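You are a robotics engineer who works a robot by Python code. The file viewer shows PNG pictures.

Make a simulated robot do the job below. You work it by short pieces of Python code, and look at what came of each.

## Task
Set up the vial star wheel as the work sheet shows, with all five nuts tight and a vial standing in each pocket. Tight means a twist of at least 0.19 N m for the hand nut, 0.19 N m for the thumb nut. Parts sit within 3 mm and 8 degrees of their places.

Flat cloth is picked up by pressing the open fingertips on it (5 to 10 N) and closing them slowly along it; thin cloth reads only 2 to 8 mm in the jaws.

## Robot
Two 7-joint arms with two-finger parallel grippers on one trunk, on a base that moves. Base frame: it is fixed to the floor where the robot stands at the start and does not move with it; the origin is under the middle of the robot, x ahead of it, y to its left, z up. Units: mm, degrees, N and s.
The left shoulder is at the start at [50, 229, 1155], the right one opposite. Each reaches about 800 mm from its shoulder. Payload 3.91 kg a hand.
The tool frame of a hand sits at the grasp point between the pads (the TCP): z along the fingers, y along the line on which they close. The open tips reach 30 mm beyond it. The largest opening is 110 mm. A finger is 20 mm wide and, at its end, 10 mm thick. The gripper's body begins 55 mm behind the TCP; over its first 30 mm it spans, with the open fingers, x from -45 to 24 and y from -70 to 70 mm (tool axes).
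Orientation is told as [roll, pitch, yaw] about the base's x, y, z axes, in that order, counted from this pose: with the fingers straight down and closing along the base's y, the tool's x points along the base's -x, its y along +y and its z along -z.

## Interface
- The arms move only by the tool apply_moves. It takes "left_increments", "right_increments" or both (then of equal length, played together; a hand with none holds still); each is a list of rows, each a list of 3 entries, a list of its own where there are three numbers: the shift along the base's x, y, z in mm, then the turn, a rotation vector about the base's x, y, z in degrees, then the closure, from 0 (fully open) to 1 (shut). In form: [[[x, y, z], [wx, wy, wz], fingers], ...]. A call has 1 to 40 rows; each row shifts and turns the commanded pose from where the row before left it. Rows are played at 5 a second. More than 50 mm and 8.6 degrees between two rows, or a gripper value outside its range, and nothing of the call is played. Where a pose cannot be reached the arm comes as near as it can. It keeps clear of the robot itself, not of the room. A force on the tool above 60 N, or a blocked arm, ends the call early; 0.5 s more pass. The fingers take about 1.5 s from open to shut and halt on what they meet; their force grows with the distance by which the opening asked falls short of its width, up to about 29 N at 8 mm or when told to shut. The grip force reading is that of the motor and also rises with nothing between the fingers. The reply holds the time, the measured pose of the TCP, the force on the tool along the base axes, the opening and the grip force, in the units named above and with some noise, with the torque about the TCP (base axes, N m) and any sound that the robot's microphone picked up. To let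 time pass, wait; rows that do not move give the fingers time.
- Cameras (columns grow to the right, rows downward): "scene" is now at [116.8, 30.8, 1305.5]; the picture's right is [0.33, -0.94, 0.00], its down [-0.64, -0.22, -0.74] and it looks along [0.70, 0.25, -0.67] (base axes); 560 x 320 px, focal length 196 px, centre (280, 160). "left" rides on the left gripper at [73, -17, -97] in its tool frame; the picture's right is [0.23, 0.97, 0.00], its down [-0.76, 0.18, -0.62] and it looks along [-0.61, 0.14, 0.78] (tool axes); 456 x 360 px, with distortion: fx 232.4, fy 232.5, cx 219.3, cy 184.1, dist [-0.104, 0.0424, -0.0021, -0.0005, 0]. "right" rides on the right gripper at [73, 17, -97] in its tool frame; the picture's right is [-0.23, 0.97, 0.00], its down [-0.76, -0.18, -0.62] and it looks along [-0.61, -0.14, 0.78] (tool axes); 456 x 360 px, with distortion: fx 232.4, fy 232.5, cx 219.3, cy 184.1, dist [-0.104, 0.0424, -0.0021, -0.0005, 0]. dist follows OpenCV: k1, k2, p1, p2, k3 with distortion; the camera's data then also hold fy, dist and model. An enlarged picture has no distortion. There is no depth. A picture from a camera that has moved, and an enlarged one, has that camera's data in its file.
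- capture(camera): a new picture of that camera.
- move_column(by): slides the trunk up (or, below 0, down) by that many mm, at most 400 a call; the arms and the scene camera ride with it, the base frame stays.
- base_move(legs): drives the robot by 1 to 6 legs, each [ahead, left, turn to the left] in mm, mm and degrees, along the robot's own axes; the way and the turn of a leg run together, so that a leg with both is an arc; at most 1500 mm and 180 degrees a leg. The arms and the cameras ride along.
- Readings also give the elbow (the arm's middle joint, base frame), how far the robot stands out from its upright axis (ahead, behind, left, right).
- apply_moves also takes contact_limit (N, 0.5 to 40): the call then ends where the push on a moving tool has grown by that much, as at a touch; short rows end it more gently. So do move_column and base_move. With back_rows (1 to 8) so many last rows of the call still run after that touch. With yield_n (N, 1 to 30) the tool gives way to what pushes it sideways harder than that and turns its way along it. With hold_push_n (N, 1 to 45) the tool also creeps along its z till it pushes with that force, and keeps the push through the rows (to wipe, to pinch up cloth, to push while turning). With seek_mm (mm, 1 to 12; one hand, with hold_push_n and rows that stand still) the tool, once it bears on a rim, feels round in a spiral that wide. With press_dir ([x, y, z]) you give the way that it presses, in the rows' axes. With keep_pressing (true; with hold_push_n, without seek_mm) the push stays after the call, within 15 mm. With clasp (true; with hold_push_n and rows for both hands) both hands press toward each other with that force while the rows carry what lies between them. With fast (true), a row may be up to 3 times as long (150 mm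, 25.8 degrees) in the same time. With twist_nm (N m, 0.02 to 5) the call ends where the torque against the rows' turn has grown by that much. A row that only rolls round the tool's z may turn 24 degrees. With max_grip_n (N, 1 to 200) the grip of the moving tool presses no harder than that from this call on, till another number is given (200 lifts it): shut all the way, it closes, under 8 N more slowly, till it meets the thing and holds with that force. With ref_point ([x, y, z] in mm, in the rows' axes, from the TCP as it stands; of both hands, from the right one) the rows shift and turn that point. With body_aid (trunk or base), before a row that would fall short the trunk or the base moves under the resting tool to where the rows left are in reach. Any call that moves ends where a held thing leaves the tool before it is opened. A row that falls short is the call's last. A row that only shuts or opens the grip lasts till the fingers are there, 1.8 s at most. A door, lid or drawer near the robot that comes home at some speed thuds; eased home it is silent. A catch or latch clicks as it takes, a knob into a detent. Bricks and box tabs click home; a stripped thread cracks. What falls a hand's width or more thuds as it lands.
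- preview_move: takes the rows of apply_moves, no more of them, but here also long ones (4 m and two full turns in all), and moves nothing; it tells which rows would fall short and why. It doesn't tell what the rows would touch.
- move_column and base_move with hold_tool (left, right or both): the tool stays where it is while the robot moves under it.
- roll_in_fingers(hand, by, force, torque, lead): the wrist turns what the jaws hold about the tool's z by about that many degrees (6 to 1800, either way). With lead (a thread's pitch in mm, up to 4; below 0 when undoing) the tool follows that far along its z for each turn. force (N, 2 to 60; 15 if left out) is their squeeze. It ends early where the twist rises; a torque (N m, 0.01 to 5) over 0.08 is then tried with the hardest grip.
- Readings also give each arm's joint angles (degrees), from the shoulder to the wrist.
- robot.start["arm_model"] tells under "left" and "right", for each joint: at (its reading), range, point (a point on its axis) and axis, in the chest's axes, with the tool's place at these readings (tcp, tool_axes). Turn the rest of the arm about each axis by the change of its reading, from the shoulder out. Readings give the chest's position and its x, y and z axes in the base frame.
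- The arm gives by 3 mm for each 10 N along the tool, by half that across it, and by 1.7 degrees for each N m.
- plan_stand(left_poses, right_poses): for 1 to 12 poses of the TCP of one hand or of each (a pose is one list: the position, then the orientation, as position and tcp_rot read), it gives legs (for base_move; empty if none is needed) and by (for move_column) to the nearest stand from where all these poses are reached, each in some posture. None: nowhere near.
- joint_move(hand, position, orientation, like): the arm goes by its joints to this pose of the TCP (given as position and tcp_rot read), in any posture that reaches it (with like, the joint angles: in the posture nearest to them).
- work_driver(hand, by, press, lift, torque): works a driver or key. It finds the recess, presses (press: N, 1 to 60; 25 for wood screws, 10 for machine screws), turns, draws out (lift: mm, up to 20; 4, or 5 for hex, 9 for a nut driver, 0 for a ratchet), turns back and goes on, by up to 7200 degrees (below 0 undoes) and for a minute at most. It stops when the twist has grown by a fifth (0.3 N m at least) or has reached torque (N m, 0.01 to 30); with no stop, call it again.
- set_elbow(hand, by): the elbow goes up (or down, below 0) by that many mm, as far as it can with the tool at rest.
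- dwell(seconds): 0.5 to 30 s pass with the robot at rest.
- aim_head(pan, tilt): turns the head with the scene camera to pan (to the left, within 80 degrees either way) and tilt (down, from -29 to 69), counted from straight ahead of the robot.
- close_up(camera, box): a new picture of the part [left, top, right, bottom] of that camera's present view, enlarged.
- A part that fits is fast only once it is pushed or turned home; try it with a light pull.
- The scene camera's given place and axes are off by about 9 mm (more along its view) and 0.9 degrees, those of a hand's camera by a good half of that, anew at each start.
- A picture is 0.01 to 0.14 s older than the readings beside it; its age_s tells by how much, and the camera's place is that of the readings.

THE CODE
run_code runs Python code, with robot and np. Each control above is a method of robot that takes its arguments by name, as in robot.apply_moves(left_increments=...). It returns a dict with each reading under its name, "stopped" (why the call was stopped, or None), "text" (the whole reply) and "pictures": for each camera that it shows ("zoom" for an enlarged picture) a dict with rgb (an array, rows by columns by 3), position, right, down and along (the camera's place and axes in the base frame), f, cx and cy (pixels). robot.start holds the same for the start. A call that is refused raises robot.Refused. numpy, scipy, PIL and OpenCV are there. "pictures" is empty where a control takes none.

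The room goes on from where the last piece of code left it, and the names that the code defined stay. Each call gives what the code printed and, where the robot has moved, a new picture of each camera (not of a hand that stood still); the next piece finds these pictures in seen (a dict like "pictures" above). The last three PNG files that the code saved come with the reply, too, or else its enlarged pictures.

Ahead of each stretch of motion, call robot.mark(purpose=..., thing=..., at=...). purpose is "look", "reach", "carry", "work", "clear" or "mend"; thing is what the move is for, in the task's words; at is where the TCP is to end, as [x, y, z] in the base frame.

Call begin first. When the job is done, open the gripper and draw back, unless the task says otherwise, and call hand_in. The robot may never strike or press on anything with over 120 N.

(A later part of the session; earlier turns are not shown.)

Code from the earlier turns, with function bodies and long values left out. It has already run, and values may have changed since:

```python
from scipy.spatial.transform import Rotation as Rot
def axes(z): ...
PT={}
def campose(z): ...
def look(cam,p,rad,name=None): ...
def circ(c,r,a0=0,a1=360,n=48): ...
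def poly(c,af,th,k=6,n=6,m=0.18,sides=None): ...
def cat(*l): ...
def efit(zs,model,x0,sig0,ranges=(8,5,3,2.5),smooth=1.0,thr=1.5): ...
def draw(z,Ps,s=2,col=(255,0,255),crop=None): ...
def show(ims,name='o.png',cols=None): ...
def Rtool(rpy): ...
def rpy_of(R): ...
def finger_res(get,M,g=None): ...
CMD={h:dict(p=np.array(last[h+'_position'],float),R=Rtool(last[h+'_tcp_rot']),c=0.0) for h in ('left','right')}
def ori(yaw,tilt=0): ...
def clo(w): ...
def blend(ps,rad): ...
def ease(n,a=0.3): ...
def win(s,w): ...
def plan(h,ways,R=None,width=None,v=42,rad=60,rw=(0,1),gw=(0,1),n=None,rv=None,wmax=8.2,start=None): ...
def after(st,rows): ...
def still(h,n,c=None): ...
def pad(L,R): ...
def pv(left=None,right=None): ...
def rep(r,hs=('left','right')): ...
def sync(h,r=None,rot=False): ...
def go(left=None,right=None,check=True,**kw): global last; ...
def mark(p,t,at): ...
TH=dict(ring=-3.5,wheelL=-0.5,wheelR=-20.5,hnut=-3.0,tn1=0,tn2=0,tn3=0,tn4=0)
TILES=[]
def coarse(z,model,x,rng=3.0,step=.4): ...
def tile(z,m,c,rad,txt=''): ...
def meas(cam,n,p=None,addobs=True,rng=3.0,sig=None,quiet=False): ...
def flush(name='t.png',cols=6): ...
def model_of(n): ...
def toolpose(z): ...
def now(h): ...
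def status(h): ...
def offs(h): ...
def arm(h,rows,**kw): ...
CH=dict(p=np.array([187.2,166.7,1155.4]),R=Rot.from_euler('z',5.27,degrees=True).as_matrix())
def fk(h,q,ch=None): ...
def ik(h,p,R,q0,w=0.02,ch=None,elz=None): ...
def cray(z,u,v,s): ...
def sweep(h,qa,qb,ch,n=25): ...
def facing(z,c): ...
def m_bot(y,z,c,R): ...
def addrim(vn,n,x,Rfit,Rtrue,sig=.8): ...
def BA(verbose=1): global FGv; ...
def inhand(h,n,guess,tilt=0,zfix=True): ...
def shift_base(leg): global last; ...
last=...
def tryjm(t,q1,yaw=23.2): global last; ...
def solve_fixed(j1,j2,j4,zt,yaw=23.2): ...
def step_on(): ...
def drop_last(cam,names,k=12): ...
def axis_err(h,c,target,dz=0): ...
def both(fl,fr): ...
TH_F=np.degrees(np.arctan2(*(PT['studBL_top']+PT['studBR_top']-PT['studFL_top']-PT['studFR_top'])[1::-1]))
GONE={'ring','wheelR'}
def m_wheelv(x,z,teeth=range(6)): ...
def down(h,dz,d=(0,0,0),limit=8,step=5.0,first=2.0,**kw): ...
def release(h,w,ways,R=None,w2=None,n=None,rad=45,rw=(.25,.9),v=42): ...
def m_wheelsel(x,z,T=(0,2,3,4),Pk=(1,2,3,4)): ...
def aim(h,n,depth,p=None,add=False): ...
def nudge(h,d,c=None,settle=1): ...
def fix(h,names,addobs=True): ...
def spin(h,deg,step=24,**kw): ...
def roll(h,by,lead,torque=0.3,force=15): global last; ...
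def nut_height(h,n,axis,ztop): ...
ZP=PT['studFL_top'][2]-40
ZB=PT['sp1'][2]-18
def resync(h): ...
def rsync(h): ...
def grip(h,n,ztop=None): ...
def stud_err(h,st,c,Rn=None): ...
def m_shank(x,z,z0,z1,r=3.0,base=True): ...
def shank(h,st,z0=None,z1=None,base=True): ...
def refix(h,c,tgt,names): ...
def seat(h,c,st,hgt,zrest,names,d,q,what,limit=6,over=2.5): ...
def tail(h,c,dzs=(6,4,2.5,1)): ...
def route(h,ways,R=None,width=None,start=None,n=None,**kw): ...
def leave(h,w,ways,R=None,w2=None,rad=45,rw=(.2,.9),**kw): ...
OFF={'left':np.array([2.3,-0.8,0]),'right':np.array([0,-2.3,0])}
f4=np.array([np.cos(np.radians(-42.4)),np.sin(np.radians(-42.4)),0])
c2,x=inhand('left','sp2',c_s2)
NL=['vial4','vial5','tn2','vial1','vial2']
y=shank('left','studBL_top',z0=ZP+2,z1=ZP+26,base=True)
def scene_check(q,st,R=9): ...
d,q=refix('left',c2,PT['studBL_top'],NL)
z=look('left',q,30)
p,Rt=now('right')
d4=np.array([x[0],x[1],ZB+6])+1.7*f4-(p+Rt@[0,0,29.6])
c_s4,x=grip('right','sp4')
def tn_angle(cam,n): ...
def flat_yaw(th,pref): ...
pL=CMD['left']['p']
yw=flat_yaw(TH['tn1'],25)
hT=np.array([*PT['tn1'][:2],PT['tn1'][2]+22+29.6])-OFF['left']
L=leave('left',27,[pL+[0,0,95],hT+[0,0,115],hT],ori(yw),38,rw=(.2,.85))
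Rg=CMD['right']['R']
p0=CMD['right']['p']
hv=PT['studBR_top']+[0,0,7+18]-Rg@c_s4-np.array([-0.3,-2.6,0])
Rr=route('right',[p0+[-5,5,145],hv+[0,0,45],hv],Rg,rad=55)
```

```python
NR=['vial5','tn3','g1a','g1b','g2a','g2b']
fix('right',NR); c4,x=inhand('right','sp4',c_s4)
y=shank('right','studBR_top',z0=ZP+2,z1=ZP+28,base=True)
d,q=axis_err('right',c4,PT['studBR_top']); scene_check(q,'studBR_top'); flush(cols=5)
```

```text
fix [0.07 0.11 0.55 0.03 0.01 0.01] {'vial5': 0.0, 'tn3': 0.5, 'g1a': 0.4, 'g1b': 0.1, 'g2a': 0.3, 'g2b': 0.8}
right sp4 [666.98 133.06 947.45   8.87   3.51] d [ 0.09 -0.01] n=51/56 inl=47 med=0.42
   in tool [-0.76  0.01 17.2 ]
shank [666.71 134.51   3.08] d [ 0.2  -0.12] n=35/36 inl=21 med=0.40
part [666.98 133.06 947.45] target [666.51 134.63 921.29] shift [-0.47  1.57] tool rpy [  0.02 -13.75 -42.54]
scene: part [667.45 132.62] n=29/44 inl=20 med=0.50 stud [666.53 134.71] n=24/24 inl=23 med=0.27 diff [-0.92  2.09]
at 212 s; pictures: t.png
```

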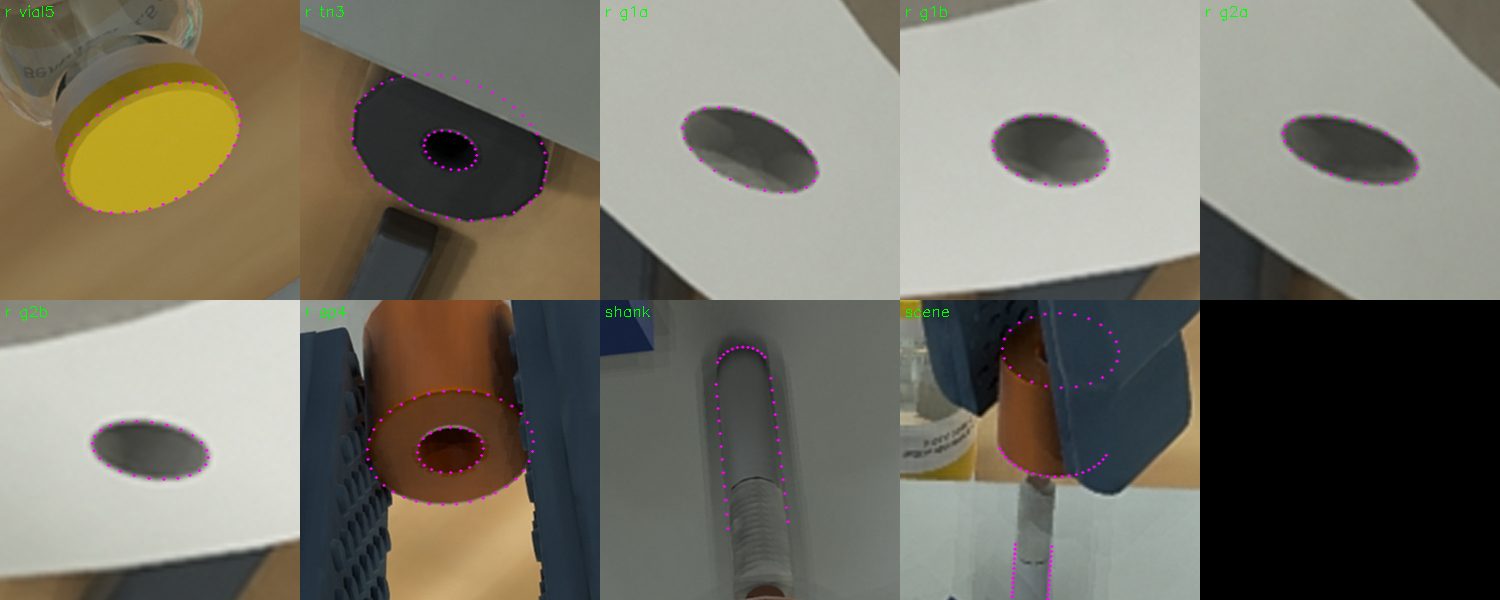

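```python
d=np.array([-0.55,1.7,0])
mark('carry','spacer',CMD['right']['p']+d+[0,0,ZP+18-q[2]])
down('right',q[2]-18-ZP+2.5,d,limit=5,first=2.0)
d,q=refix('right',c4,PT['studBR_top'],NR); print('bottom over plate',q[2]-18-ZP)
z=look('right',q,30); zs=look('scene',(PT['g1a']+PT['g2b'])/2,110)
def gframe(a,b):
    m=(a+b)/2; u=(b-a)/np.linalg.norm(b-a); n=np.array([u[1],-u[0],0]); return m,u,n
def m_guide(x,z,g,arcs=(-66,66)):
    m,u,n=gframe(PT[g+'a'],PT[g+'b']); c=m-n*53.55; th=np.degrees(np.arctan2(n[1],n[0]))
    return cat(circ(c,x[0],th+arcs[0],th+arcs[1],30),circ(c,x[1],th+arcs[0],th+arcs[1],30))
for g in ('g1','g2'):
    y=efit(zs,lambda x,z:m_guide(x,z,g),[67,93],[3,3],ranges=(6,4,2)); print(g,y,efit.info,PT[g+'a'],PT[g+'b'],np.linalg.norm(PT[g+'a']-PT[g+'b']))
print(np.linalg.norm(PT['studFL_top']-PT['studBL_top']),np.linalg.norm(PT['studFR_top']-PT['studBR_top']))
show([draw(z,[],2),draw(zs,[m_guide(y,zs,'g1'),m_guide(y,zs,'g2')],2)],'a.png')
```

```text
preview 12 every row is in reach
STOPPED: stopped in row 7 (right hand): the force on the tool changed by as much as was asked; the commanded pose now lies on the row's line, as far along as the tool got
right [663.3, 138.7, 941.2] [-0.1, -13.8, -42.3] err [ 0.57 -3.52 29.05] [0.06 0.21 0.08] F [-0.4, -1.1, 0.5] T [0.01, -0.03, 0.02] w 16.5 29.5 
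   j [94.0, 17.2, -92.4, 93.4, -97.8, 96.2, -56.8] elb [564.1, -122.0, 1131.1]
t 213.5 chest [187.0, 144.4, 1110.3] ["right joints allow a turn about the tool's z of: [230.0, -110.0]", "stopped in row 7 (right hand): the force on the tool changed by as much as was asked; the commanded pose now lies on the row's line, as far along as the tool got"]
went 24.3 of 50.7
skip tn3 n=49/68 inl=40 med=0.50
fix [ 0.98  0.5  -0.48  0.01  0.    0.06] {'vial5': 0.5, 'g1a': 0.2, 'g1b': 0.2, 'g2a': 0.3, 'g2b': 0.1}
part [666.37 135.83 923.64] target [666.51 134.63 921.29] shift [ 0.14 -1.2 ] tool rpy [  0.01 -13.69 -42.48]
bottom over plate 24.350413006596455
g1 [66.33 93.16] n=60/60 inl=60 med=0.12 [541.92 -26.03 846.57] [660.83 -27.03 846.59] 118.91408863107942
g2 [66.31 93.19] n=60/60 inl=60 med=0.12 [ 541.01 -110.93  846.57] [ 659.97 -111.94  846.57] 118.96248311455489
118.96501570621903 118.96568641988307
at 213 s; pictures: scene, right
```

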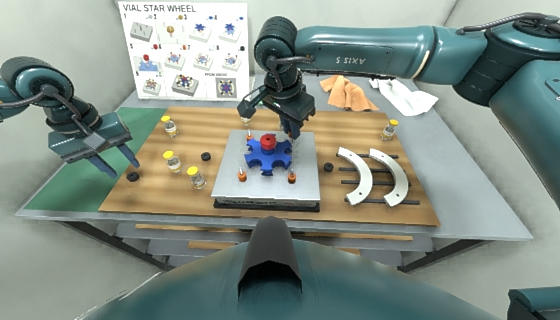

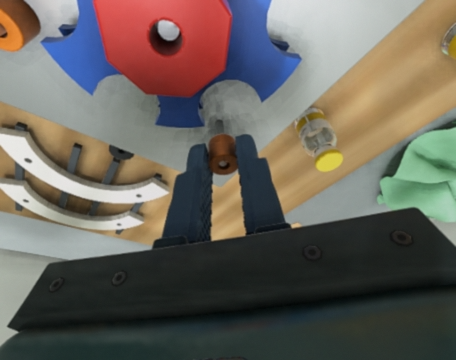

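```python
mark('carry','spacer',CMD['right']['p']+d+[0,0,ZP+18-q[2]])
down('right',q[2]-18-ZP+2.0,[0.1,-0.9,0],limit=7,first=1.0)
d,q=refix('right',c4,PT['studBR_top'],NR); print('bottom over plate',q[2]-18-ZP)
z=look('right',q,30)
show([draw(z,[],2),draw(zs,[m_guide(y,zs,'g1'),m_guide(y,zs,'g2')],2)],'a.png',1)
```

```text
preview 8 every row is in reach
right [663.3, 139.1, 916.3] [0.2, -13.7, -42.4] err [ 0.47 -2.22  1.45] [0.35 0.09 0.05] F [0.1, 1.4, 3.9] T [0.05, 0.01, -0.02] w 16.5 28.7 
   j [91.8, 17.2, -94.0, 93.5, -100.0, 94.0, -56.3] elb [564.1, -124.9, 1119.3]
t 215.3 chest [186.8, 144.5, 1110.4] ["right joints allow a turn about the tool's z of: [230.0, -110.0]"]
went 24.9 of 26.4
skip tn3 n=21/68 inl=18 med=0.51
fix [-0.45 -0.34  0.4   0.   -0.02 -0.05] {'vial5': 0.4, 'g1a': 0.4, 'g1b': 0.0, 'g2a': 0.3, 'g2b': 0.2}
part [666.64 135.53 899.83] target [666.51 134.63 921.29] shift [-0.13 -0.9 ] tool rpy [  0.11 -13.69 -42.5 ]
bottom over plate 0.5329698647703935
at 215 s; pictures: scene, right, a.png
```

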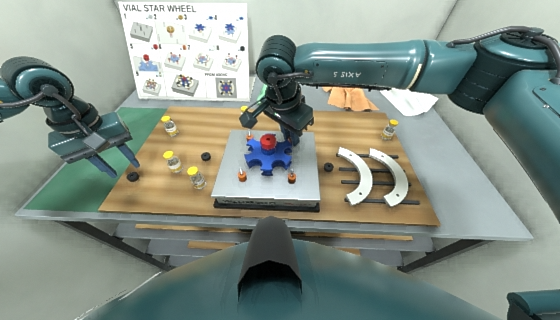

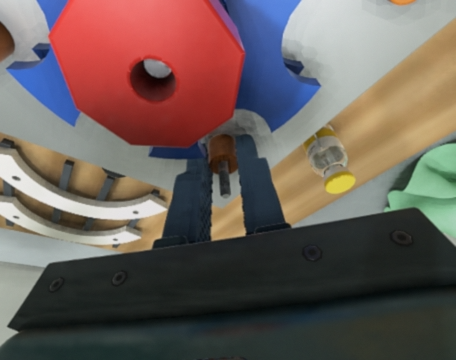

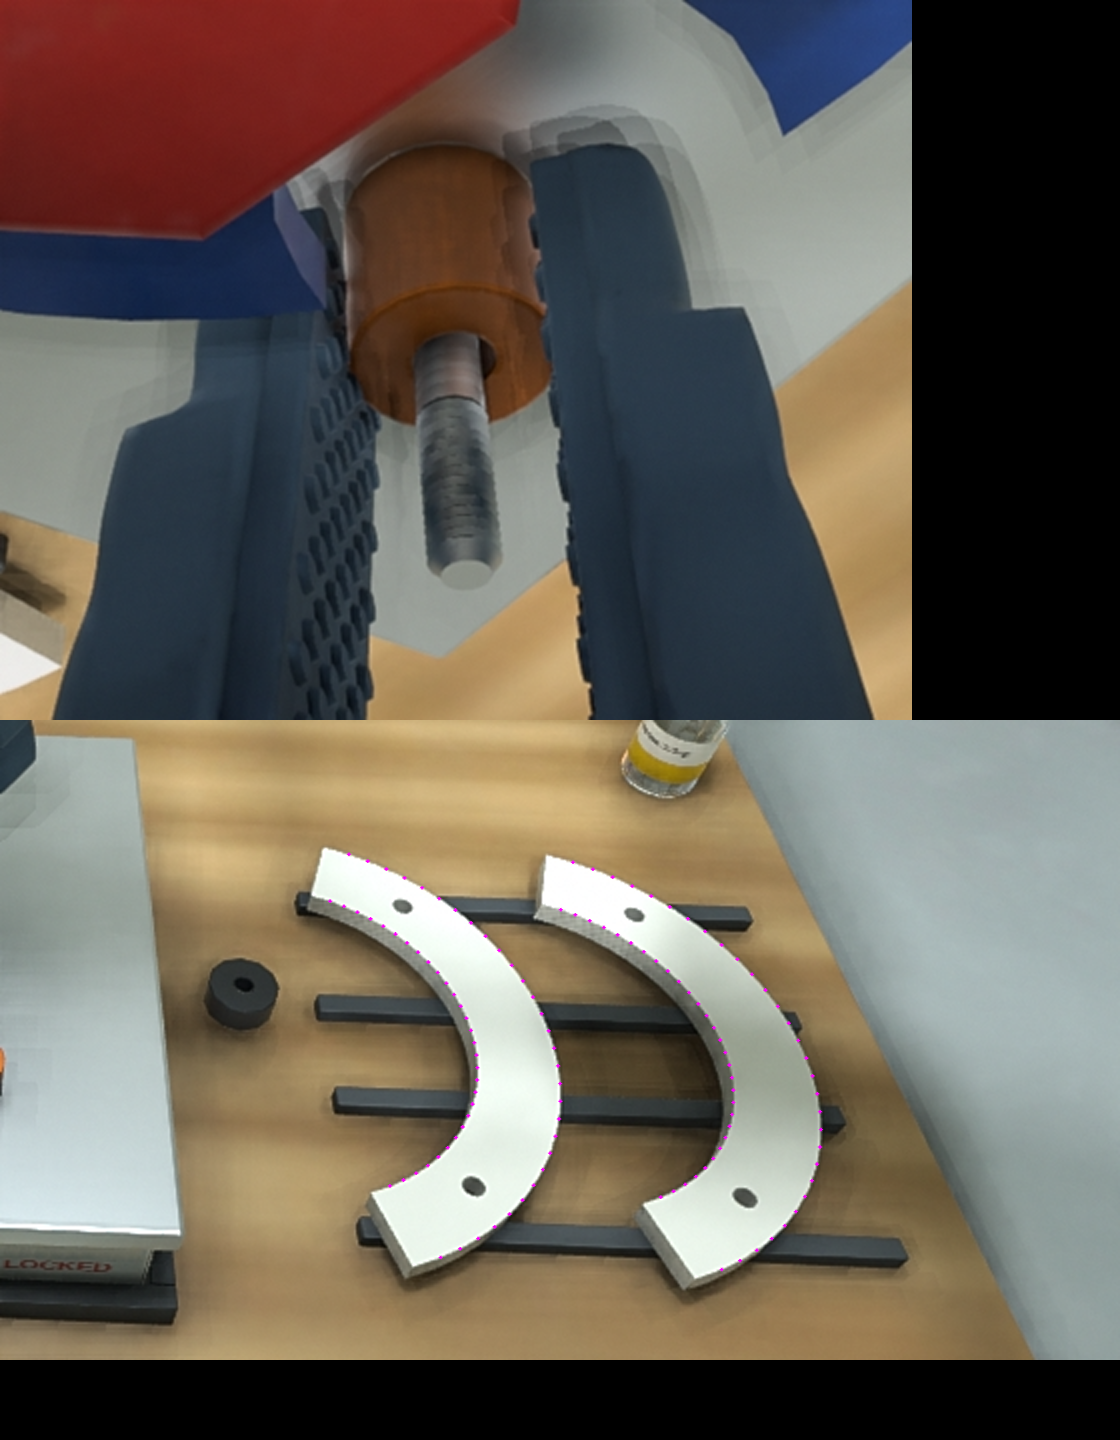

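```python
CH['p']=np.array([186.6,145.,1107.]); CH['R']=Rot.from_euler('z',5.12,degrees=True).as_matrix()
GM={}
for g in ('g1','g2'):
    m,u,n=gframe(PT[g+'a'],PT[g+'b']); GM[g]=m+n*(79.75-53.55); print(g,GM[g],np.degrees(np.arctan2(u[1],u[0])))
    for elz in (1100,1200,1260):
        q1,er=ik('right',GM[g]+[0,0,19],ori(-.5),np.array([95,40,-100,110,-80,80,-130.]),elz=elz); print('  ',elz,np.round(q1),np.round(fk('right',q1)[2][3]),round(er,1))
mark('clear','spacer',CMD['right']['p']+[0,0,60])
arm('right',still('right',1,clo(28)),check=False)
last=robot.set_elbow(hand='right',by=150); rep(last,['right'])
CMD['right']['R']=Rtool(last['right_tcp_rot'])
pR=CMD['right']['p']; hG=GM['g1']+[0,0,22+29.6]-OFF['right']
Rr=route('right',[pR+[0,0,85],hG+[0,0,105],hG],ori(-0.48),42,rad=45,rw=(.2,.85),gw=(.3,.8))
mark('reach','guide',hG); arm('right',Rr); print(last['stands out'])
```

```text
g1 [601.16 -52.73 846.58] -0.4823071701518904
   1100 [  89.   58.  -99.  118.  -95.   82. -114.] [ 459. -314. 1100.] 0.0
   1200 [ 119.   48. -136.  118.  -83.   61. -115.] [ 472. -283. 1200.] 0.0
   1260 [ 127.   42. -147.  118.  -77.   52. -116.] [ 475. -258. 1236.] 0.0
g2 [ 600.27 -137.64  846.57] -0.4874358793300803
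   1100 [  88.   72.  -98.  117.  -95.   82. -129.] [ 398. -355. 1100.] 0.0
   1200 [ 128.   61. -147.  117.  -84.   63. -129.] [ 415. -332. 1192.] 0.0
   1260 [ 128.   61. -147.  117.  -84.   63. -129.] [ 416. -332. 1192.] 0.0
right [663.2, 139.1, 916.3] [-0.1, -13.6, -42.4] err [ 0.37 -2.22  1.45] [ 0.2   0.36 -0.02] F [-0.6, -0.1, 0.4] T [-0.03, -0.01, 0.03] w 27.8 0.1 
   j [91.8, 17.2, -94.0, 93.5, -99.9, 94.1, -56.3] elb [564.1, -124.9, 1119.3]
t 216.3 chest [187.0, 144.4, 1110.3] ["right joints allow a turn about the tool's z of: [230.0, -110.0]"]
right [663.3, 139.3, 916.8] [0.0, -13.9, -42.5] err [ 0.47 -2.02  1.95] [ 0.07  0.07 -0.1 ] F [0.0, 0.7, 0.6] T [0.02, -0.03, -0.02] w 27.8 0.0 
   j [122.5, 3.6, -133.2, 93.5, -66.7, 60.2, -60.3] elb [526.5, -58.6, 1267.2]
t 217.7 chest [186.7, 144.8, 1110.6] 
preview 17 every row is in reach
right [601.7, -53.8, 897.8] [-0.2, 0.0, -0.1] err [ 0.54 -3.37 -0.38] [-0.2   0.    0.38] F [-0.1, 0.2, -0.5] T [-0.02, -0.01, 0.01] w 41.8 0.0 
   j [115.1, 54.0, -123.2, 118.7, -82.9, 72.6, -115.4] elb [460.5, -304.3, 1177.1]
t 221.4 chest [187.8, 144.7, 1103.2] ["right joints allow a turn about the tool's z of: [290.0, -50.0]"]
[469.0, 295.0, 578.0, 541.0]
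at 221 s; pictures: scene, right
```

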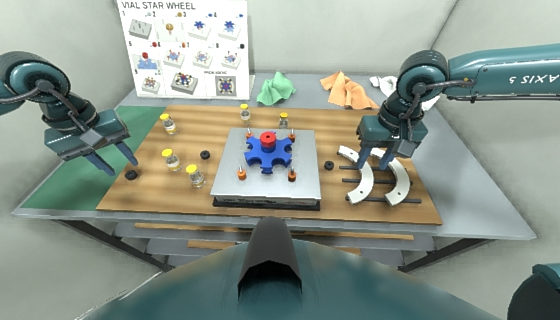

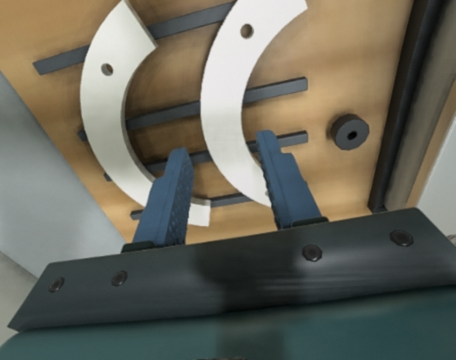

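```python
fix('right',['g1a','g2a','tn3'],False); p,Rt=now('right'); print(p,rpy_of(Rt))
d=GM['g1']+[0,0,-10.5]-(p+Rt@[0,0,29.6]); print(d)
rsync('right'); gG=CMD['right']['p']+d
mark('reach','guide',gG)
arm('right',plan('right',[gG+[0,0,18],gG],ori(-0.48),38,rad=8,n=6,rw=(0,.5))+still('right',1,clo(38)))
arm('right',still('right',1,1.0),check=False); print(last['stands out'])
fix('right',['g2a','tn3'],False)
def m_gfull(x,z,parts):
    """x: arc centre x,y, top z, direction of the bulge"""
    c=np.array(x[:3]); L=[]
    for kind,a0,a1 in parts:
        if kind=='h':
            b=np.radians(x[3]+a0*48.0); L.append(circ(c+80.0*np.array([np.cos(b),np.sin(b),0]),3.7,n=20))
        else: L.append(circ(c,93.18 if kind=='o' else 66.32,x[3]+a0,x[3]+a1,int(abs(a1-a0)/2.5)))
    return cat(*L)
m,u,n=gframe(PT['g1a'],PT['g1b']); cg=m-n*53.55
z=look('right',GM['g1']+[-30,10,0],70); parts=[('h',-1,0),('o',-60,-12),('i',-60,-12)]
yg=efit(z,lambda x,z:m_gfull(x,z,parts),[*cg,-90.48],[1,1,.01,2],ranges=(6,4,2)); print(yg,cg,efit.info)
show([draw(z,[m_gfull(yg,z,parts)],2)],'a.png'); TILES.clear()
```

```text
fix [ 0.35 -0.58  0.29  0.01 -0.02  0.03] {'g1a': 0.4, 'g2a': 0.5, 'tn3': 0.3}
[601.63 -53.27 898.43] [-0.16  0.02 -0.17]
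[ -0.46   0.63 -32.75]
preview 7 every row is in reach
right [601.9, -53.5, 866.4] [0.3, 0.2, -0.6] err [ 1.2  -3.7   0.98] [ 0.3   0.2  -0.12] F [-0.1, -0.8, 0.1] T [-0.02, 0.0, -0.01] w 37.7 0.1 
   j [110.7, 53.6, -124.5, 118.0, -86.9, 68.7, -114.2] elb [469.5, -299.6, 1161.9]
t 223.2 chest [187.8, 144.7, 1103.2] ["right joints allow a turn about the tool's z of: [290.0, -50.0]"]
right [601.9, -53.4, 866.5] [0.3, 0.1, -0.6] err [ 1.2  -3.6   1.08] [ 0.3   0.1  -0.12] F [0.3, -0.4, -0.3] T [-0.01, -0.01, 0.04] w 26.6 29.5 
   j [110.7, 53.6, -124.5, 118.0, -86.9, 68.7, -114.2] elb [469.5, -299.6, 1161.9]
t 223.8 chest [187.8, 144.7, 1103.2] ["right joints allow a turn about the tool's z of: [290.0, -50.0]"]
[469.0, 295.0, 578.0, 540.0]
fix [ 0.25 -0.74 -0.26  0.01 -0.    0.01] {'g2a': 0.3, 'tn3': 0.1}
[601.99  26.21 846.58 -90.61] [601.83  27.02 846.58] n=55/58 inl=55 med=0.23
at 224 s; pictures: scene, right, a.png
```

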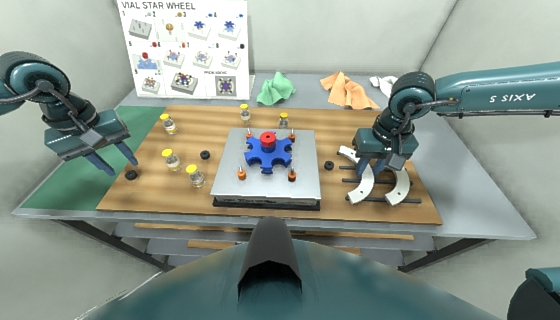

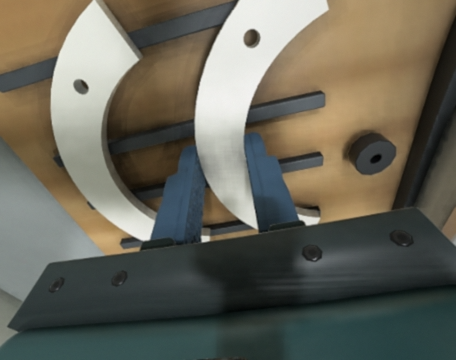

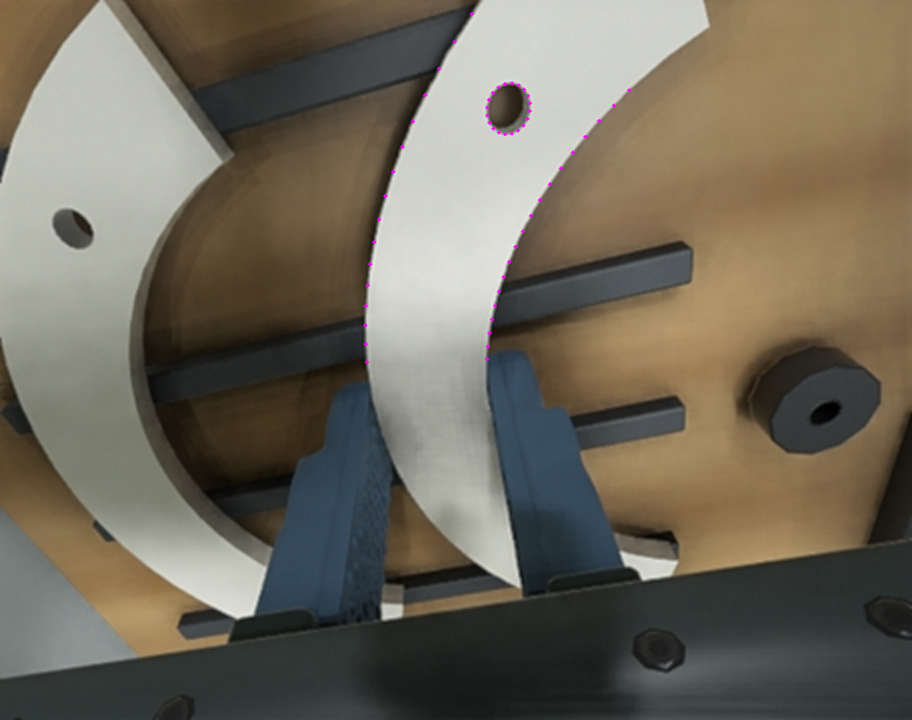

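```python
p,Rt=now('right'); GONE|={'g1a','g1b'}
cG=Rt.T@(yg[:3]-p); relG=yg[3]-rpy_of(Rt)[2]; print(cG,relG)
turn=(TH_F+90-yg[3])-360; print(turn)
Rg=Rot.from_euler('z',turn,degrees=True).as_matrix()@CMD['right']['R']
hv=np.array([*PT['shaft_top'][:2],PT['studFL_top'][2]+8+9.5])-Rg@cG-np.array([0.3,-3,0])
p0=CMD['right']['p']
Rr=route('right',[p0+[0,0,142],hv+[0,0,52],hv],rv=[0,0,turn],rad=45,rw=(.08,.9))
print(len(Rr),hv)
mark('carry','guide',hv); arm('right',Rr)
```

```text
[ 0.15 79.49 19.83] -89.95375513200857
-179.87144232834265
41 [607.54 271.2  958.62]
Traceback (most recent call last):
  File "code84", line 10, in <module>
    mark('carry','guide',hv); arm('right',Rr)
                              ~~~^^^^^^^^^^^^
  File "code24", line 5, in arm
    def arm(h,rows,**kw): return go(**{h:rows},**kw)
                                 ~~^^^^^^^^^^^^^^^^^
  File "code20", line 59, in go
    if check and not pv(left,right): raise RuntimeError('out of reach')
                     ~~^^^^^^^^^^^^
  File "code20", line 44, in pv
    t=robot.preview_move(**kw)['text']; print('preview',len(left or right),t); return t.startswith('every row is in reach')
      ~~~~~~~~~~~~~~~~~~^^^^^^
Refused: the rows must be a list of 1 to 40 entries
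at 224 s; pictures: none, as the robot has not moved
```

```python
def retime_rot(rows,rv,i0,i1):
    """spread the turn rv over rows i0..i1-1 with soft ends"""
    n=i1-i0; w=np.minimum(1,np.minimum(np.arange(n)+1,n-np.arange(n))/3.); w/=w.sum()
    for i,r in enumerate(rows): r[1]=[float(a) for a in np.array(rv,float)*(w[i-i0] if i0<=i<i1 else 0)]
    return rows
Rr=route('right',[p0+[0,0,142],hv+[0,0,52],hv],rad=45,n=29)
Rr=retime_rot(Rr,[0,0,turn],4,28)
st=CMD['right']
for i in range(2,len(Rr),3): s=after(st,Rr[:i+1]); print(i,np.round(s['p']),np.round(rpy_of(s['R'])[2]))
print(max(abs(r[1][2]) for r in Rr))
mark('carry','guide',hv); arm('right',Rr)
```

```text
2 [601. -50. 882.] -0.0
5 [601. -50. 921.] -9.0
8 [601. -47. 981.] -33.0
11 [ 602.    6. 1008.] -58.0
14 [ 603.   72. 1009.] -82.0
17 [ 605.  137. 1009.] -107.0
20 [ 606.  203. 1010.] -131.0
23 [ 607.  256. 1006.] -156.0
26 [608. 271. 981.] -178.0
29 [608. 271. 966.] 180.0
32 [608. 271. 959.] 180.0
8.175974651288303
preview 34 every row is in reach
right [608.6, 267.7, 957.7] [0.3, 0.1, 179.4] err [ 1.06 -3.5  -0.92] [-0.3  -0.1  -0.25] F [0.1, -0.2, -0.2] T [0.03, -0.01, 0.0] w 26.5 28.9 
   j [122.7, -8.7, -123.3, 78.9, -46.5, 65.6, 73.3] elb [511.7, 8.1, 1263.6]
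t 230.7 chest [187.2, 145.5, 1104.7] ["right joints allow a turn about the tool's z of: [110.0, -250.0]"]
at 231 s; pictures: scene, right
```

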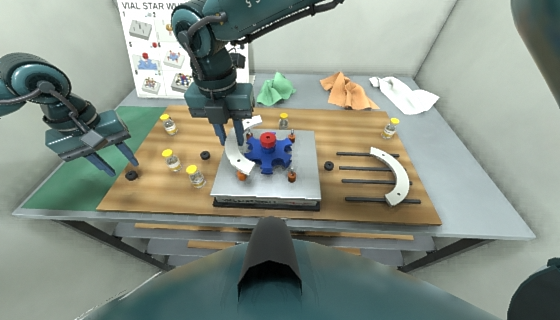

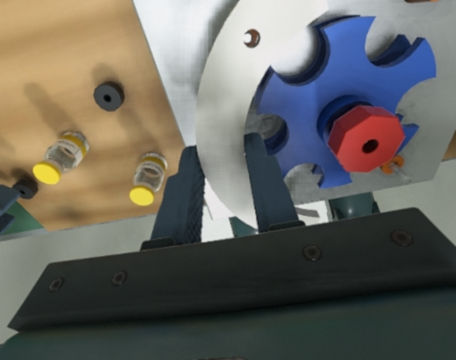

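```python
def guide_state(names,back,front,sgn):
    fix('right',names,False); p,Rt=now('right'); c=p+Rt@cG; th=rpy_of(Rt)[2]+relG
    z=look('right',p+Rt@[30,10,20],70); parts=[('h',-1,0),('o',-60,-12),('i',-60,-12)]
    y=efit(z,lambda x,z:m_gfull(x,z,parts),[*c,th],[1,1,.01,2],ranges=(5,3,2),thr=1.0); print('hand fit',y,'pred',c,th,efit.info)
    H=lambda y,s:np.array([y[0]+80*np.cos(np.radians(y[3]+48*s)),y[1]+80*np.sin(np.radians(y[3]+48*s)),y[2]])
    ha,hb=H(y,-1),H(y,1); print('hole a',ha,'->',PT[back][:2]-ha[:2],' hole b',hb,'->',PT[front][:2]-hb[:2])
    za=look('right',ha,12); TILES.append(tile(za,cat(circ(ha,3.7,n=24),circ(PT[back],1.95,n=16)),ha,9,'a'))
    return y,ha,hb,z
yg,ha,hb,z=guide_state(['tn2','vial1','vial2','studFR_top'],'studBL_top','studFL_top',1)
xa=meas('scene','g1a',p=ha,addobs=False); xb=meas('scene','g1b',p=hb,addobs=False)
xs=meas('scene','studFR_top',addobs=False,rng=1.2); meas('scene','tn2',addobs=False); meas('scene','g2a',addobs=False)
flush(cols=5)
zn=look('right',[*PT['shaft_top'][:2],930],30); zs=look('scene',[607,250,920],70); show([draw(zs,[],2),draw(zn,[],2)],'a.png',1)
```

```text
fix [-0.01 -0.69 -0.56  0.02  0.01 -0.05] {'tn2': 0.9, 'vial1': 0.3, 'vial2': 1.0, 'studFR_top': 0.1}
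hand fit [608.77 188.26 938.04  89.5 ] pred [608.71 188.37 938.05] 89.41056736966563 n=55/58 inl=53 med=0.25
hole a [668.68 241.27 938.04] -> [-1.26  0.52]  hole b [549.79 242.31 938.04] -> [-1.32  0.5 ]
scene g1a [668.8  241.55 938.04   3.49] d [0.11 0.28] n=24/24 inl=24 med=0.12
scene g1b [550.1  243.23 938.04   3.58] d [0.32 0.92] n=24/24 inl=24 med=0.01
scene studFR_top [547.76 135.88 921.31   1.9 ] d [0.21 0.23] n=24/24 inl=24 med=0.13
scene tn2 [643.91 364.69 847.65  12.14   3.13] d [-0.27  0.17] n=68/68 inl=64 med=0.36
scene g2a [ 540.89 -110.84  846.57    3.57] d [-0.12  0.09] n=24/24 inl=24 med=0.10
at 231 s; pictures: t.png, a.png
```

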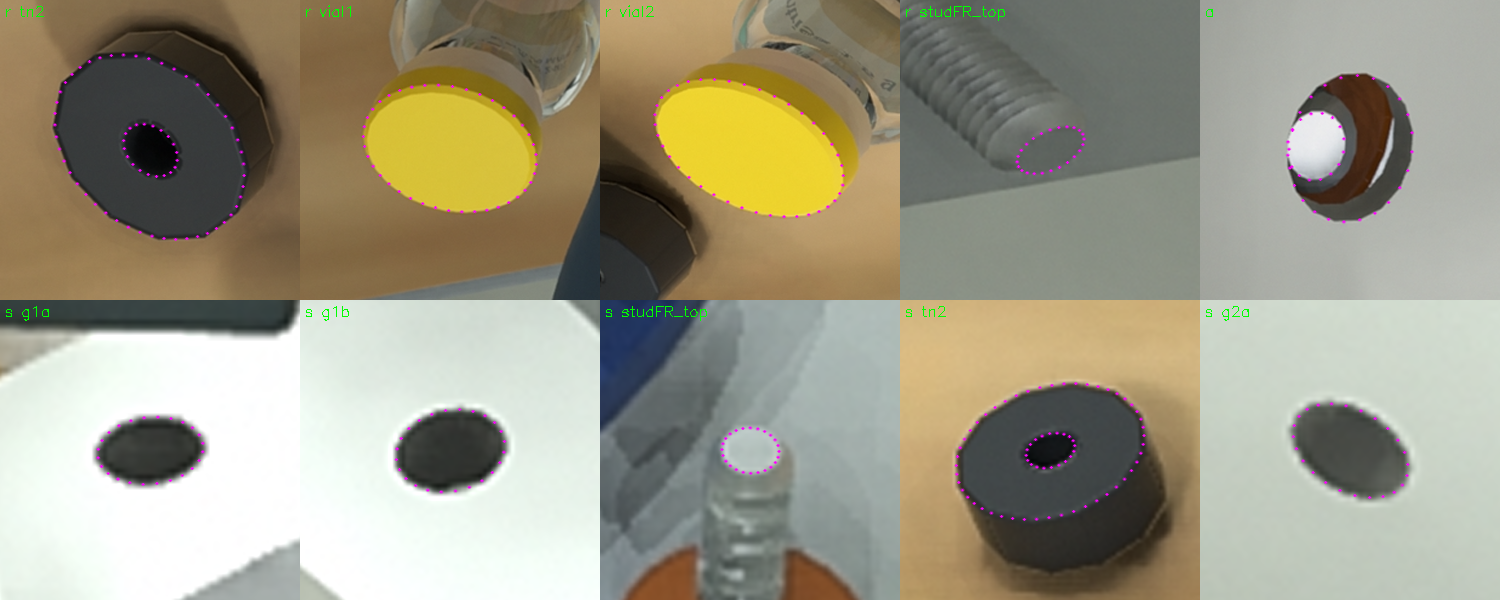

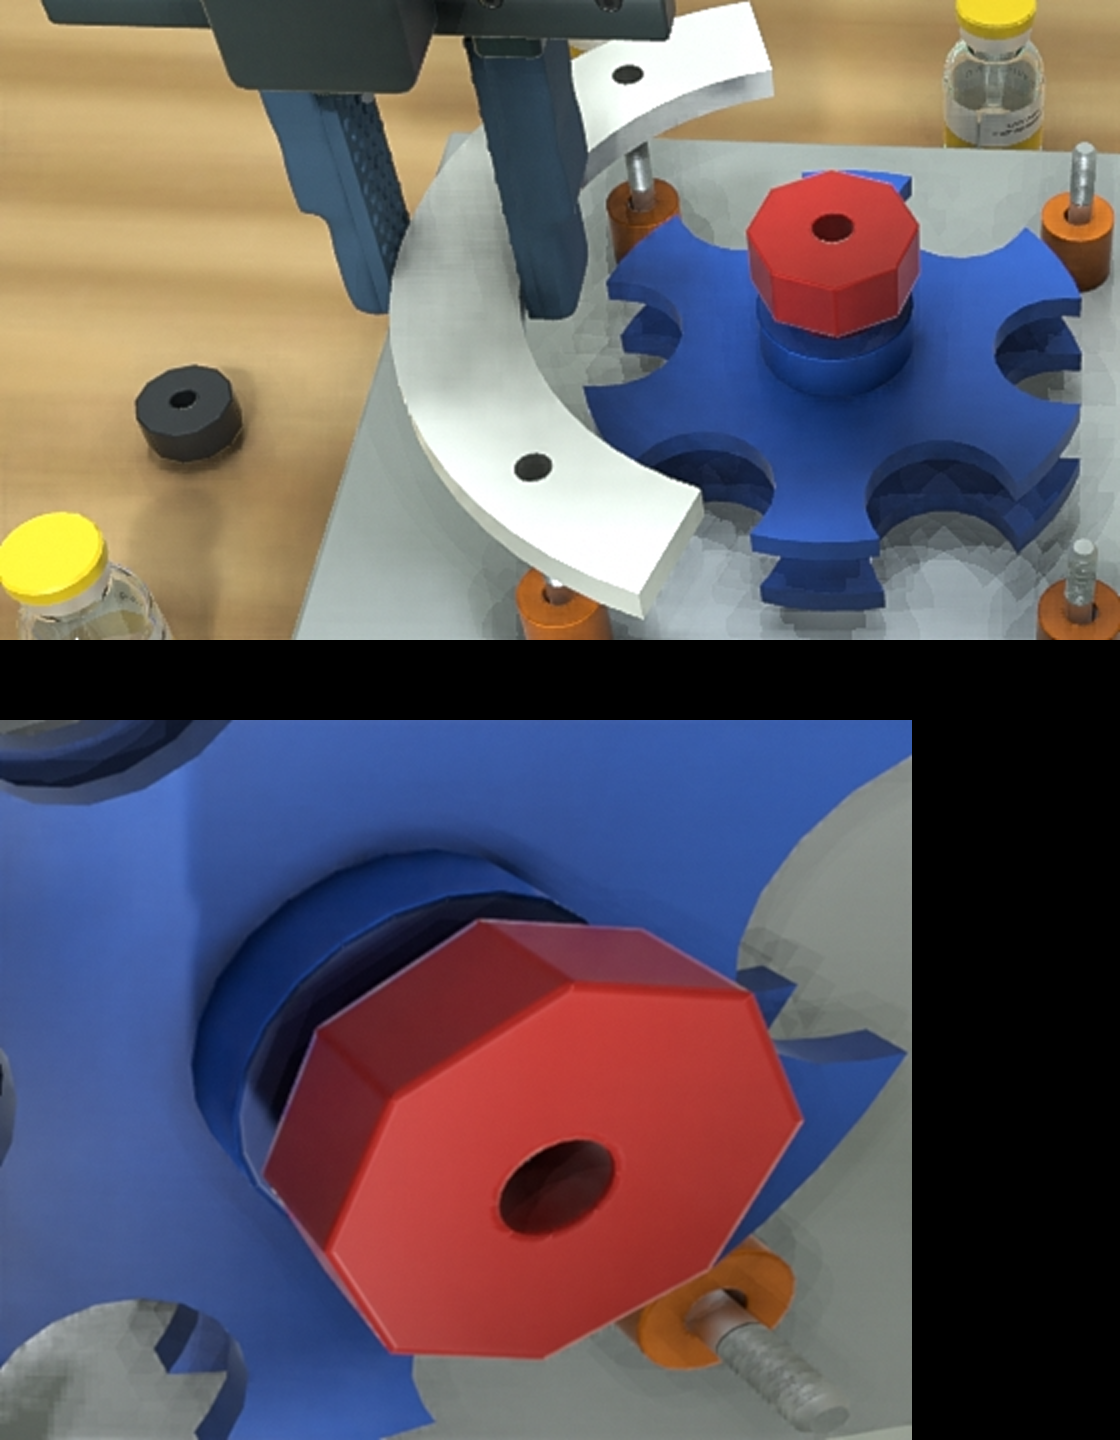

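```python
def gdown(d,dth,dz,limit=8):
    c=1.0; rows=[[[float(d[0]),float(d[1]),-2.0],[0,0,float(dth)],c],[[0,0,-2.0],[0,0,0],c]]; left=dz-4
    while left>1e-6:
        s=min(left,4 if left>8 else 2.0); rows.append([[0,0,-float(s)],[0,0,0],c]); left-=s
    r0=last['right_position'][2]; r=arm('right',rows,contact_limit=limit)
    if r['stopped']: CMD['right']['p'][2]=r['right_position'][2]
    print('went',r0-r['right_position'][2],'of',dz)
dz=yg[2]-9.5-(ZP+18)
mark('carry','guide',CMD['right']['p']+[-1.3,0.2,-dz])
gdown([-1.3,0.2],0.2,dz+3)
fix('right',['tn2','vial1','vial2','studBL_top'],False); TILES.clear(); p,Rt=now('right'); print('guide top',p+Rt@cG)
zs=look('scene',[607,250,910],70); za=look('right',PT['studBL_top']-[0,0,10],40); show([draw(zs,[],2),draw(za,[],2)],'a.png',1)
```

```text
preview 11 every row is in reach
STOPPED: stopped in row 11 (right hand): the force on the tool changed by as much as was asked; the commanded pose now lies on the row's line, as far along as the tool got
right [607.0, 268.6, 929.1] [0.8, -0.2, 179.5] err [ 0.76 -2.8   2.73] [-0.8   0.2  -0.35] F [0.7, 0.0, 1.0] T [-0.01, -0.06, -0.04] w 26.5 28.4 
   j [120.2, -10.0, -125.1, 79.2, -48.0, 63.0, 74.3] elb [517.6, 17.4, 1247.2]
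t 233.5 chest [187.2, 145.5, 1104.6] ["right joints allow a turn about the tool's z of: [100.0, -250.0]", "stopped in row 11 (right hand): the force on the tool changed by as much as was asked; the commanded pose now lies on the row's line, as far along as the tool got"]
went 28.600000000000023 of 32.25009445027763
fix [-1.01 -0.18 -0.26  0.02 -0.02  0.  ] {'tn2': 0.9, 'vial1': 0.6, 'vial2': 0.6, 'studBL_top': 0.1}
guide top [606.69 189.22 910.34]
at 233 s; pictures: scene, right, a.png
```

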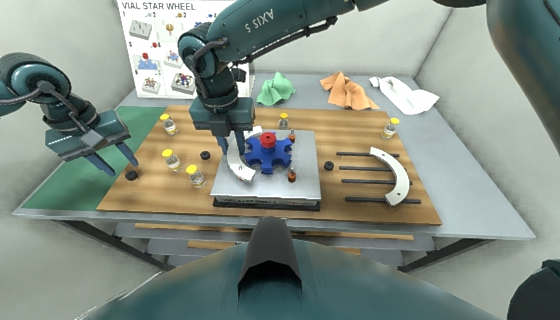

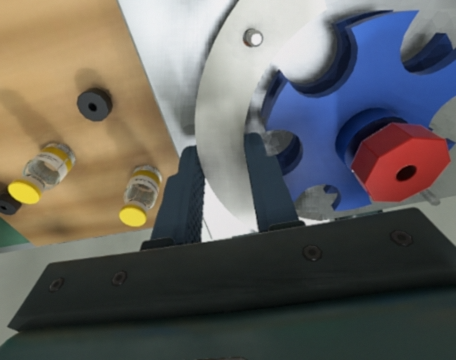

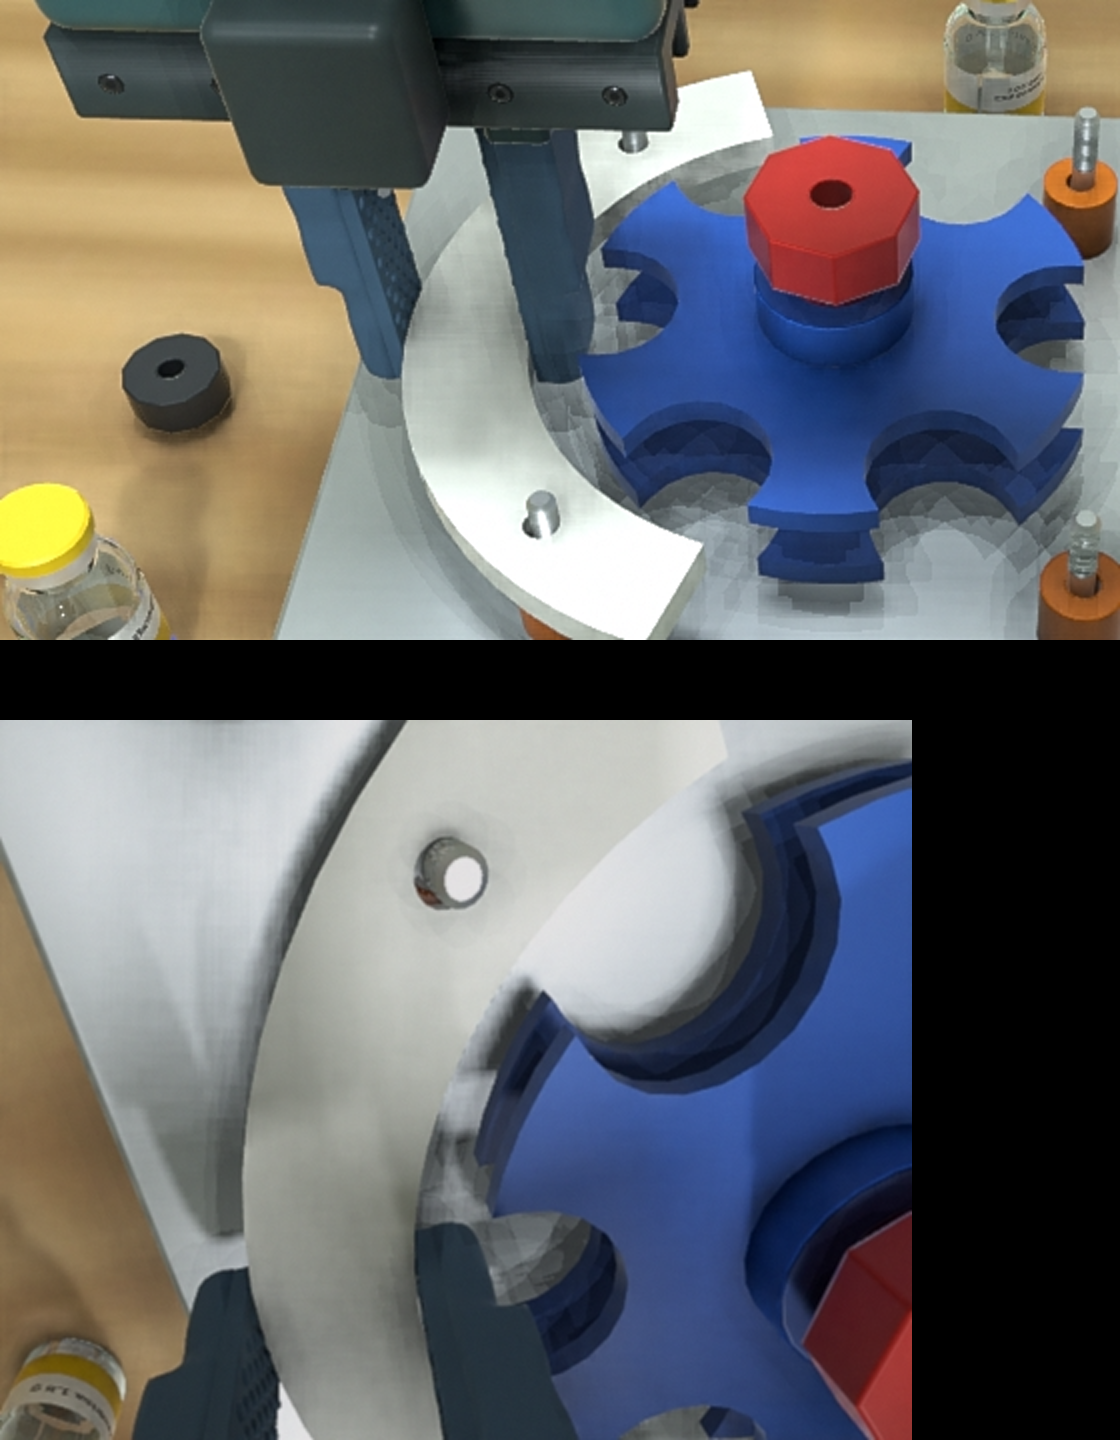

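```python
CMD['right']['R']=Rtool([0.5,0,179.45]); pR=CMD['right']['p']; OFF['right']=np.array([0.5,-3,0])
hG=GM['g2']+[105,0,65+29.6]-OFF['right']
rows=[[[0,0,0],[0,0,0],clo(36)]]; st=after(CMD['right'],rows)
Rr=rows+plan('right',[pR+[0,0,90],[680,0,1010],hG],ori(179.5),42,start=st,rad=55,rw=(.2,.9),gw=(.3,.8))
mark('reach','second guide',GM['g2']+[0,0,19]); arm('right',Rr); print(last['stands out'])
shift_base([-104.5,9.5,0])
```

```text
preview 17 every row is in reach
right [706.9, -137.1, 940.8] [-0.4, -0.2, 179.7] err [ 2.13 -2.46 -0.37] [0.4 0.2 0.2] F [-0.1, 0.1, -0.3] T [-0.02, -0.02, 0.0] w 42.4 0.1 
   j [117.9, 53.3, -125.1, 91.5, -73.2, 77.8, 36.9] elb [459.3, -298.5, 1187.0]
t 237.6 chest [187.3, 145.6, 1104.8] ["right joints allow a turn about the tool's z of: [140.0, -210.0]"]
[591.0, 295.0, 578.0, 539.0]
left [469.6, 528.0, 900.1] [-0.1, -0.1, 39.6] err [3.22 1.17 0.88] [-0.01 -0.14  0.03] F [-0.5, 0.2, -0.1] T [-0.01, -0.05, 0.01] w 38.0 0.1 
   j [86.2, 71.2, -88.4, 109.1, -91.8, 88.3, -107.6] elb [208.3, 673.6, 1097.5]
right [602.9, -137.9, 941.7] [-0.4, -0.1, 179.7] err [ 1.03 -2.71  0.53] [0.4 0.1 0.2] F [0.5, 0.4, 0.3] T [-0.03, -0.01, -0.01] w 42.4 0.0 
   j [118.0, 53.4, -125.1, 91.7, -73.2, 77.8, 37.0] elb [359.9, -301.8, 1190.3]
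t 239.0 chest [85.3, 145.2, 1105.5] 
[83.5, 144.4, 5.3] [590.0, 295.0, 578.0, 540.0] [-102.9    -0.55    0.  ]
at 239 s; pictures: scene, right, left
```

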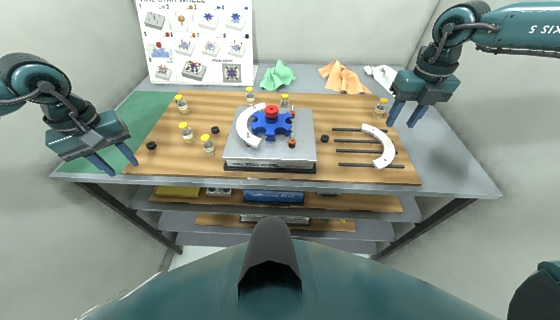

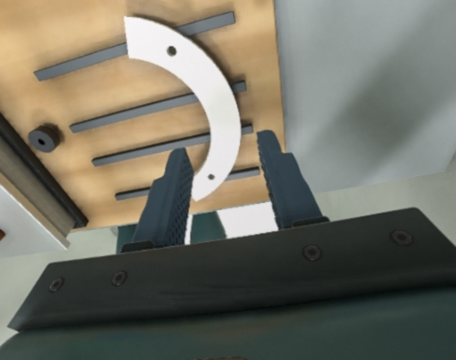

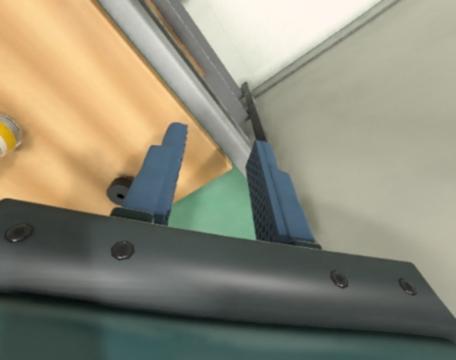

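```python
fix('right',['g2a','g2b','tn3'],False); p,Rt=now('right'); print(p,rpy_of(Rt))
d=GM['g2']+[0,0,-10.5]-(p+Rt@[0,0,29.6]); print(d)
rsync('right'); gG=CMD['right']['p']+d
mark('reach','second guide',gG)
arm('right',route('right',[gG+[0,0,45],gG],ori(179.52),39,rad=15,rw=(0,.6),v=25))
fix('right',['g2b','tn3'],False); p,Rt=now('right'); print(GM['g2']+[0,0,-10.5]-(p+Rt@[0,0,29.6]),rpy_of(Rt))
arm('right',still('right',1,1.0),check=False); print(last['stands out'])
m,u,n=gframe(PT['g2a'],PT['g2b']); cg=m-n*53.55; p,Rt=now('right')
z=look('right',GM['g2']+[30,10,0],70); parts=[('h',1,0),('o',12,60),('i',12,60)]
yg=efit(z,lambda x,z:m_gfull(x,z,parts),[*cg,-90.48],[1,1,.01,2],ranges=(6,4,2)); print(yg,cg,efit.info)
show([draw(z,[m_gfull(yg,z,parts)],2)],'a.png'); TILES.clear()
GONE|={'g2a','g2b'}
cG=Rt.T@(yg[:3]-p); relG=yg[3]-rpy_of(Rt)[2]; print(cG,relG)
turn=TH_F-90-yg[3]; Rg=Rot.from_euler('z',turn,degrees=True).as_matrix()@CMD['right']['R']
e=p-CMD['right']['p']; print('offset',e)
hv=np.array([*PT['shaft_top'][:2],PT['studFL_top'][2]+8+9.5])-Rg@cG-np.array([e[0],e[1],0])
p0=CMD['right']['p']
Rr=route('right',[p0+[0,0,115],hv+[0,0,40],hv],Rg,rad=45)
mark('carry','second guide',hv); arm('right',Rr)
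```

```text
fix [-0.39 -0.2  -0.36  0.   -0.02  0.02] {'g2a': 0.1, 'g2b': 0.1, 'tn3': 0.2}
[ 603.76 -137.95  941.72] [ -0.54  -0.08 179.57]
[ -3.45   0.03 -76.05]
preview 9 every row is in reach
right [600.1, -138.0, 865.6] [-0.1, -0.1, 179.7] err [ 1.68 -2.84  0.48] [0.1  0.1  0.18] F [0.5, -0.2, -0.3] T [0.02, -0.01, -0.02] w 39.5 0.1 
   j [107.5, 53.9, -123.7, 92.4, -80.0, 70.5, 39.3] elb [369.4, -302.3, 1154.1]
t 240.8 chest [85.1, 145.2, 1105.0] ["right joints allow a turn about the tool's z of: [130.0, -210.0]"]
skip tn3 n=0/68 inl=0 med=nan
fix [ 0.34  0.16  0.2  -0.    0.    0.  ] {'g2b': 0.1}
[ 0.8   0.13 -0.  ] [ -0.02  -0.02 179.56]
right [600.1, -138.1, 865.7] [-0.1, -0.1, 179.6] err [ 1.68 -2.94  0.58] [0.1  0.1  0.08] F [0.2, 0.0, -0.2] T [0.02, 0.02, 0.0] w 26.3 29.2 
   j [107.5, 53.9, -123.7, 92.4, -80.0, 70.5, 39.3] elb [369.4, -302.3, 1154.1]
t 241.6 chest [85.1, 145.2, 1105.0] ["right joints allow a turn about the tool's z of: [130.0, -210.0]"]
[586.0, 295.0, 578.0, 541.0]
[600.33 -58.47 846.57 -90.16] [600.95 -57.89 846.57] n=58/58 inl=58 med=0.37
[  0.2  -79.34  19.17] -269.6965578092374
offset [ 1.08 -2.64  0.63]
preview 17 every row is in reach
right [607.0, 107.7, 958.3] [0.2, -0.3, 179.0] err [ 1.89 -4.32  0.33] [-0.2  0.3 -0.2] F [-0.7, 0.4, -0.6] T [-0.05, 0.0, -0.01] w 26.3 29.3 
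   j [110.4, 19.2, -113.2, 80.3, -67.7, 78.4, 60.9] elb [444.2, -136.2, 1203.3]
t 245.2 chest [84.1, 144.2, 1106.6] ["right joints allow a turn about the tool's z of: [120.0, -230.0]"]
at 245 s; pictures: scene, right, a.png
```

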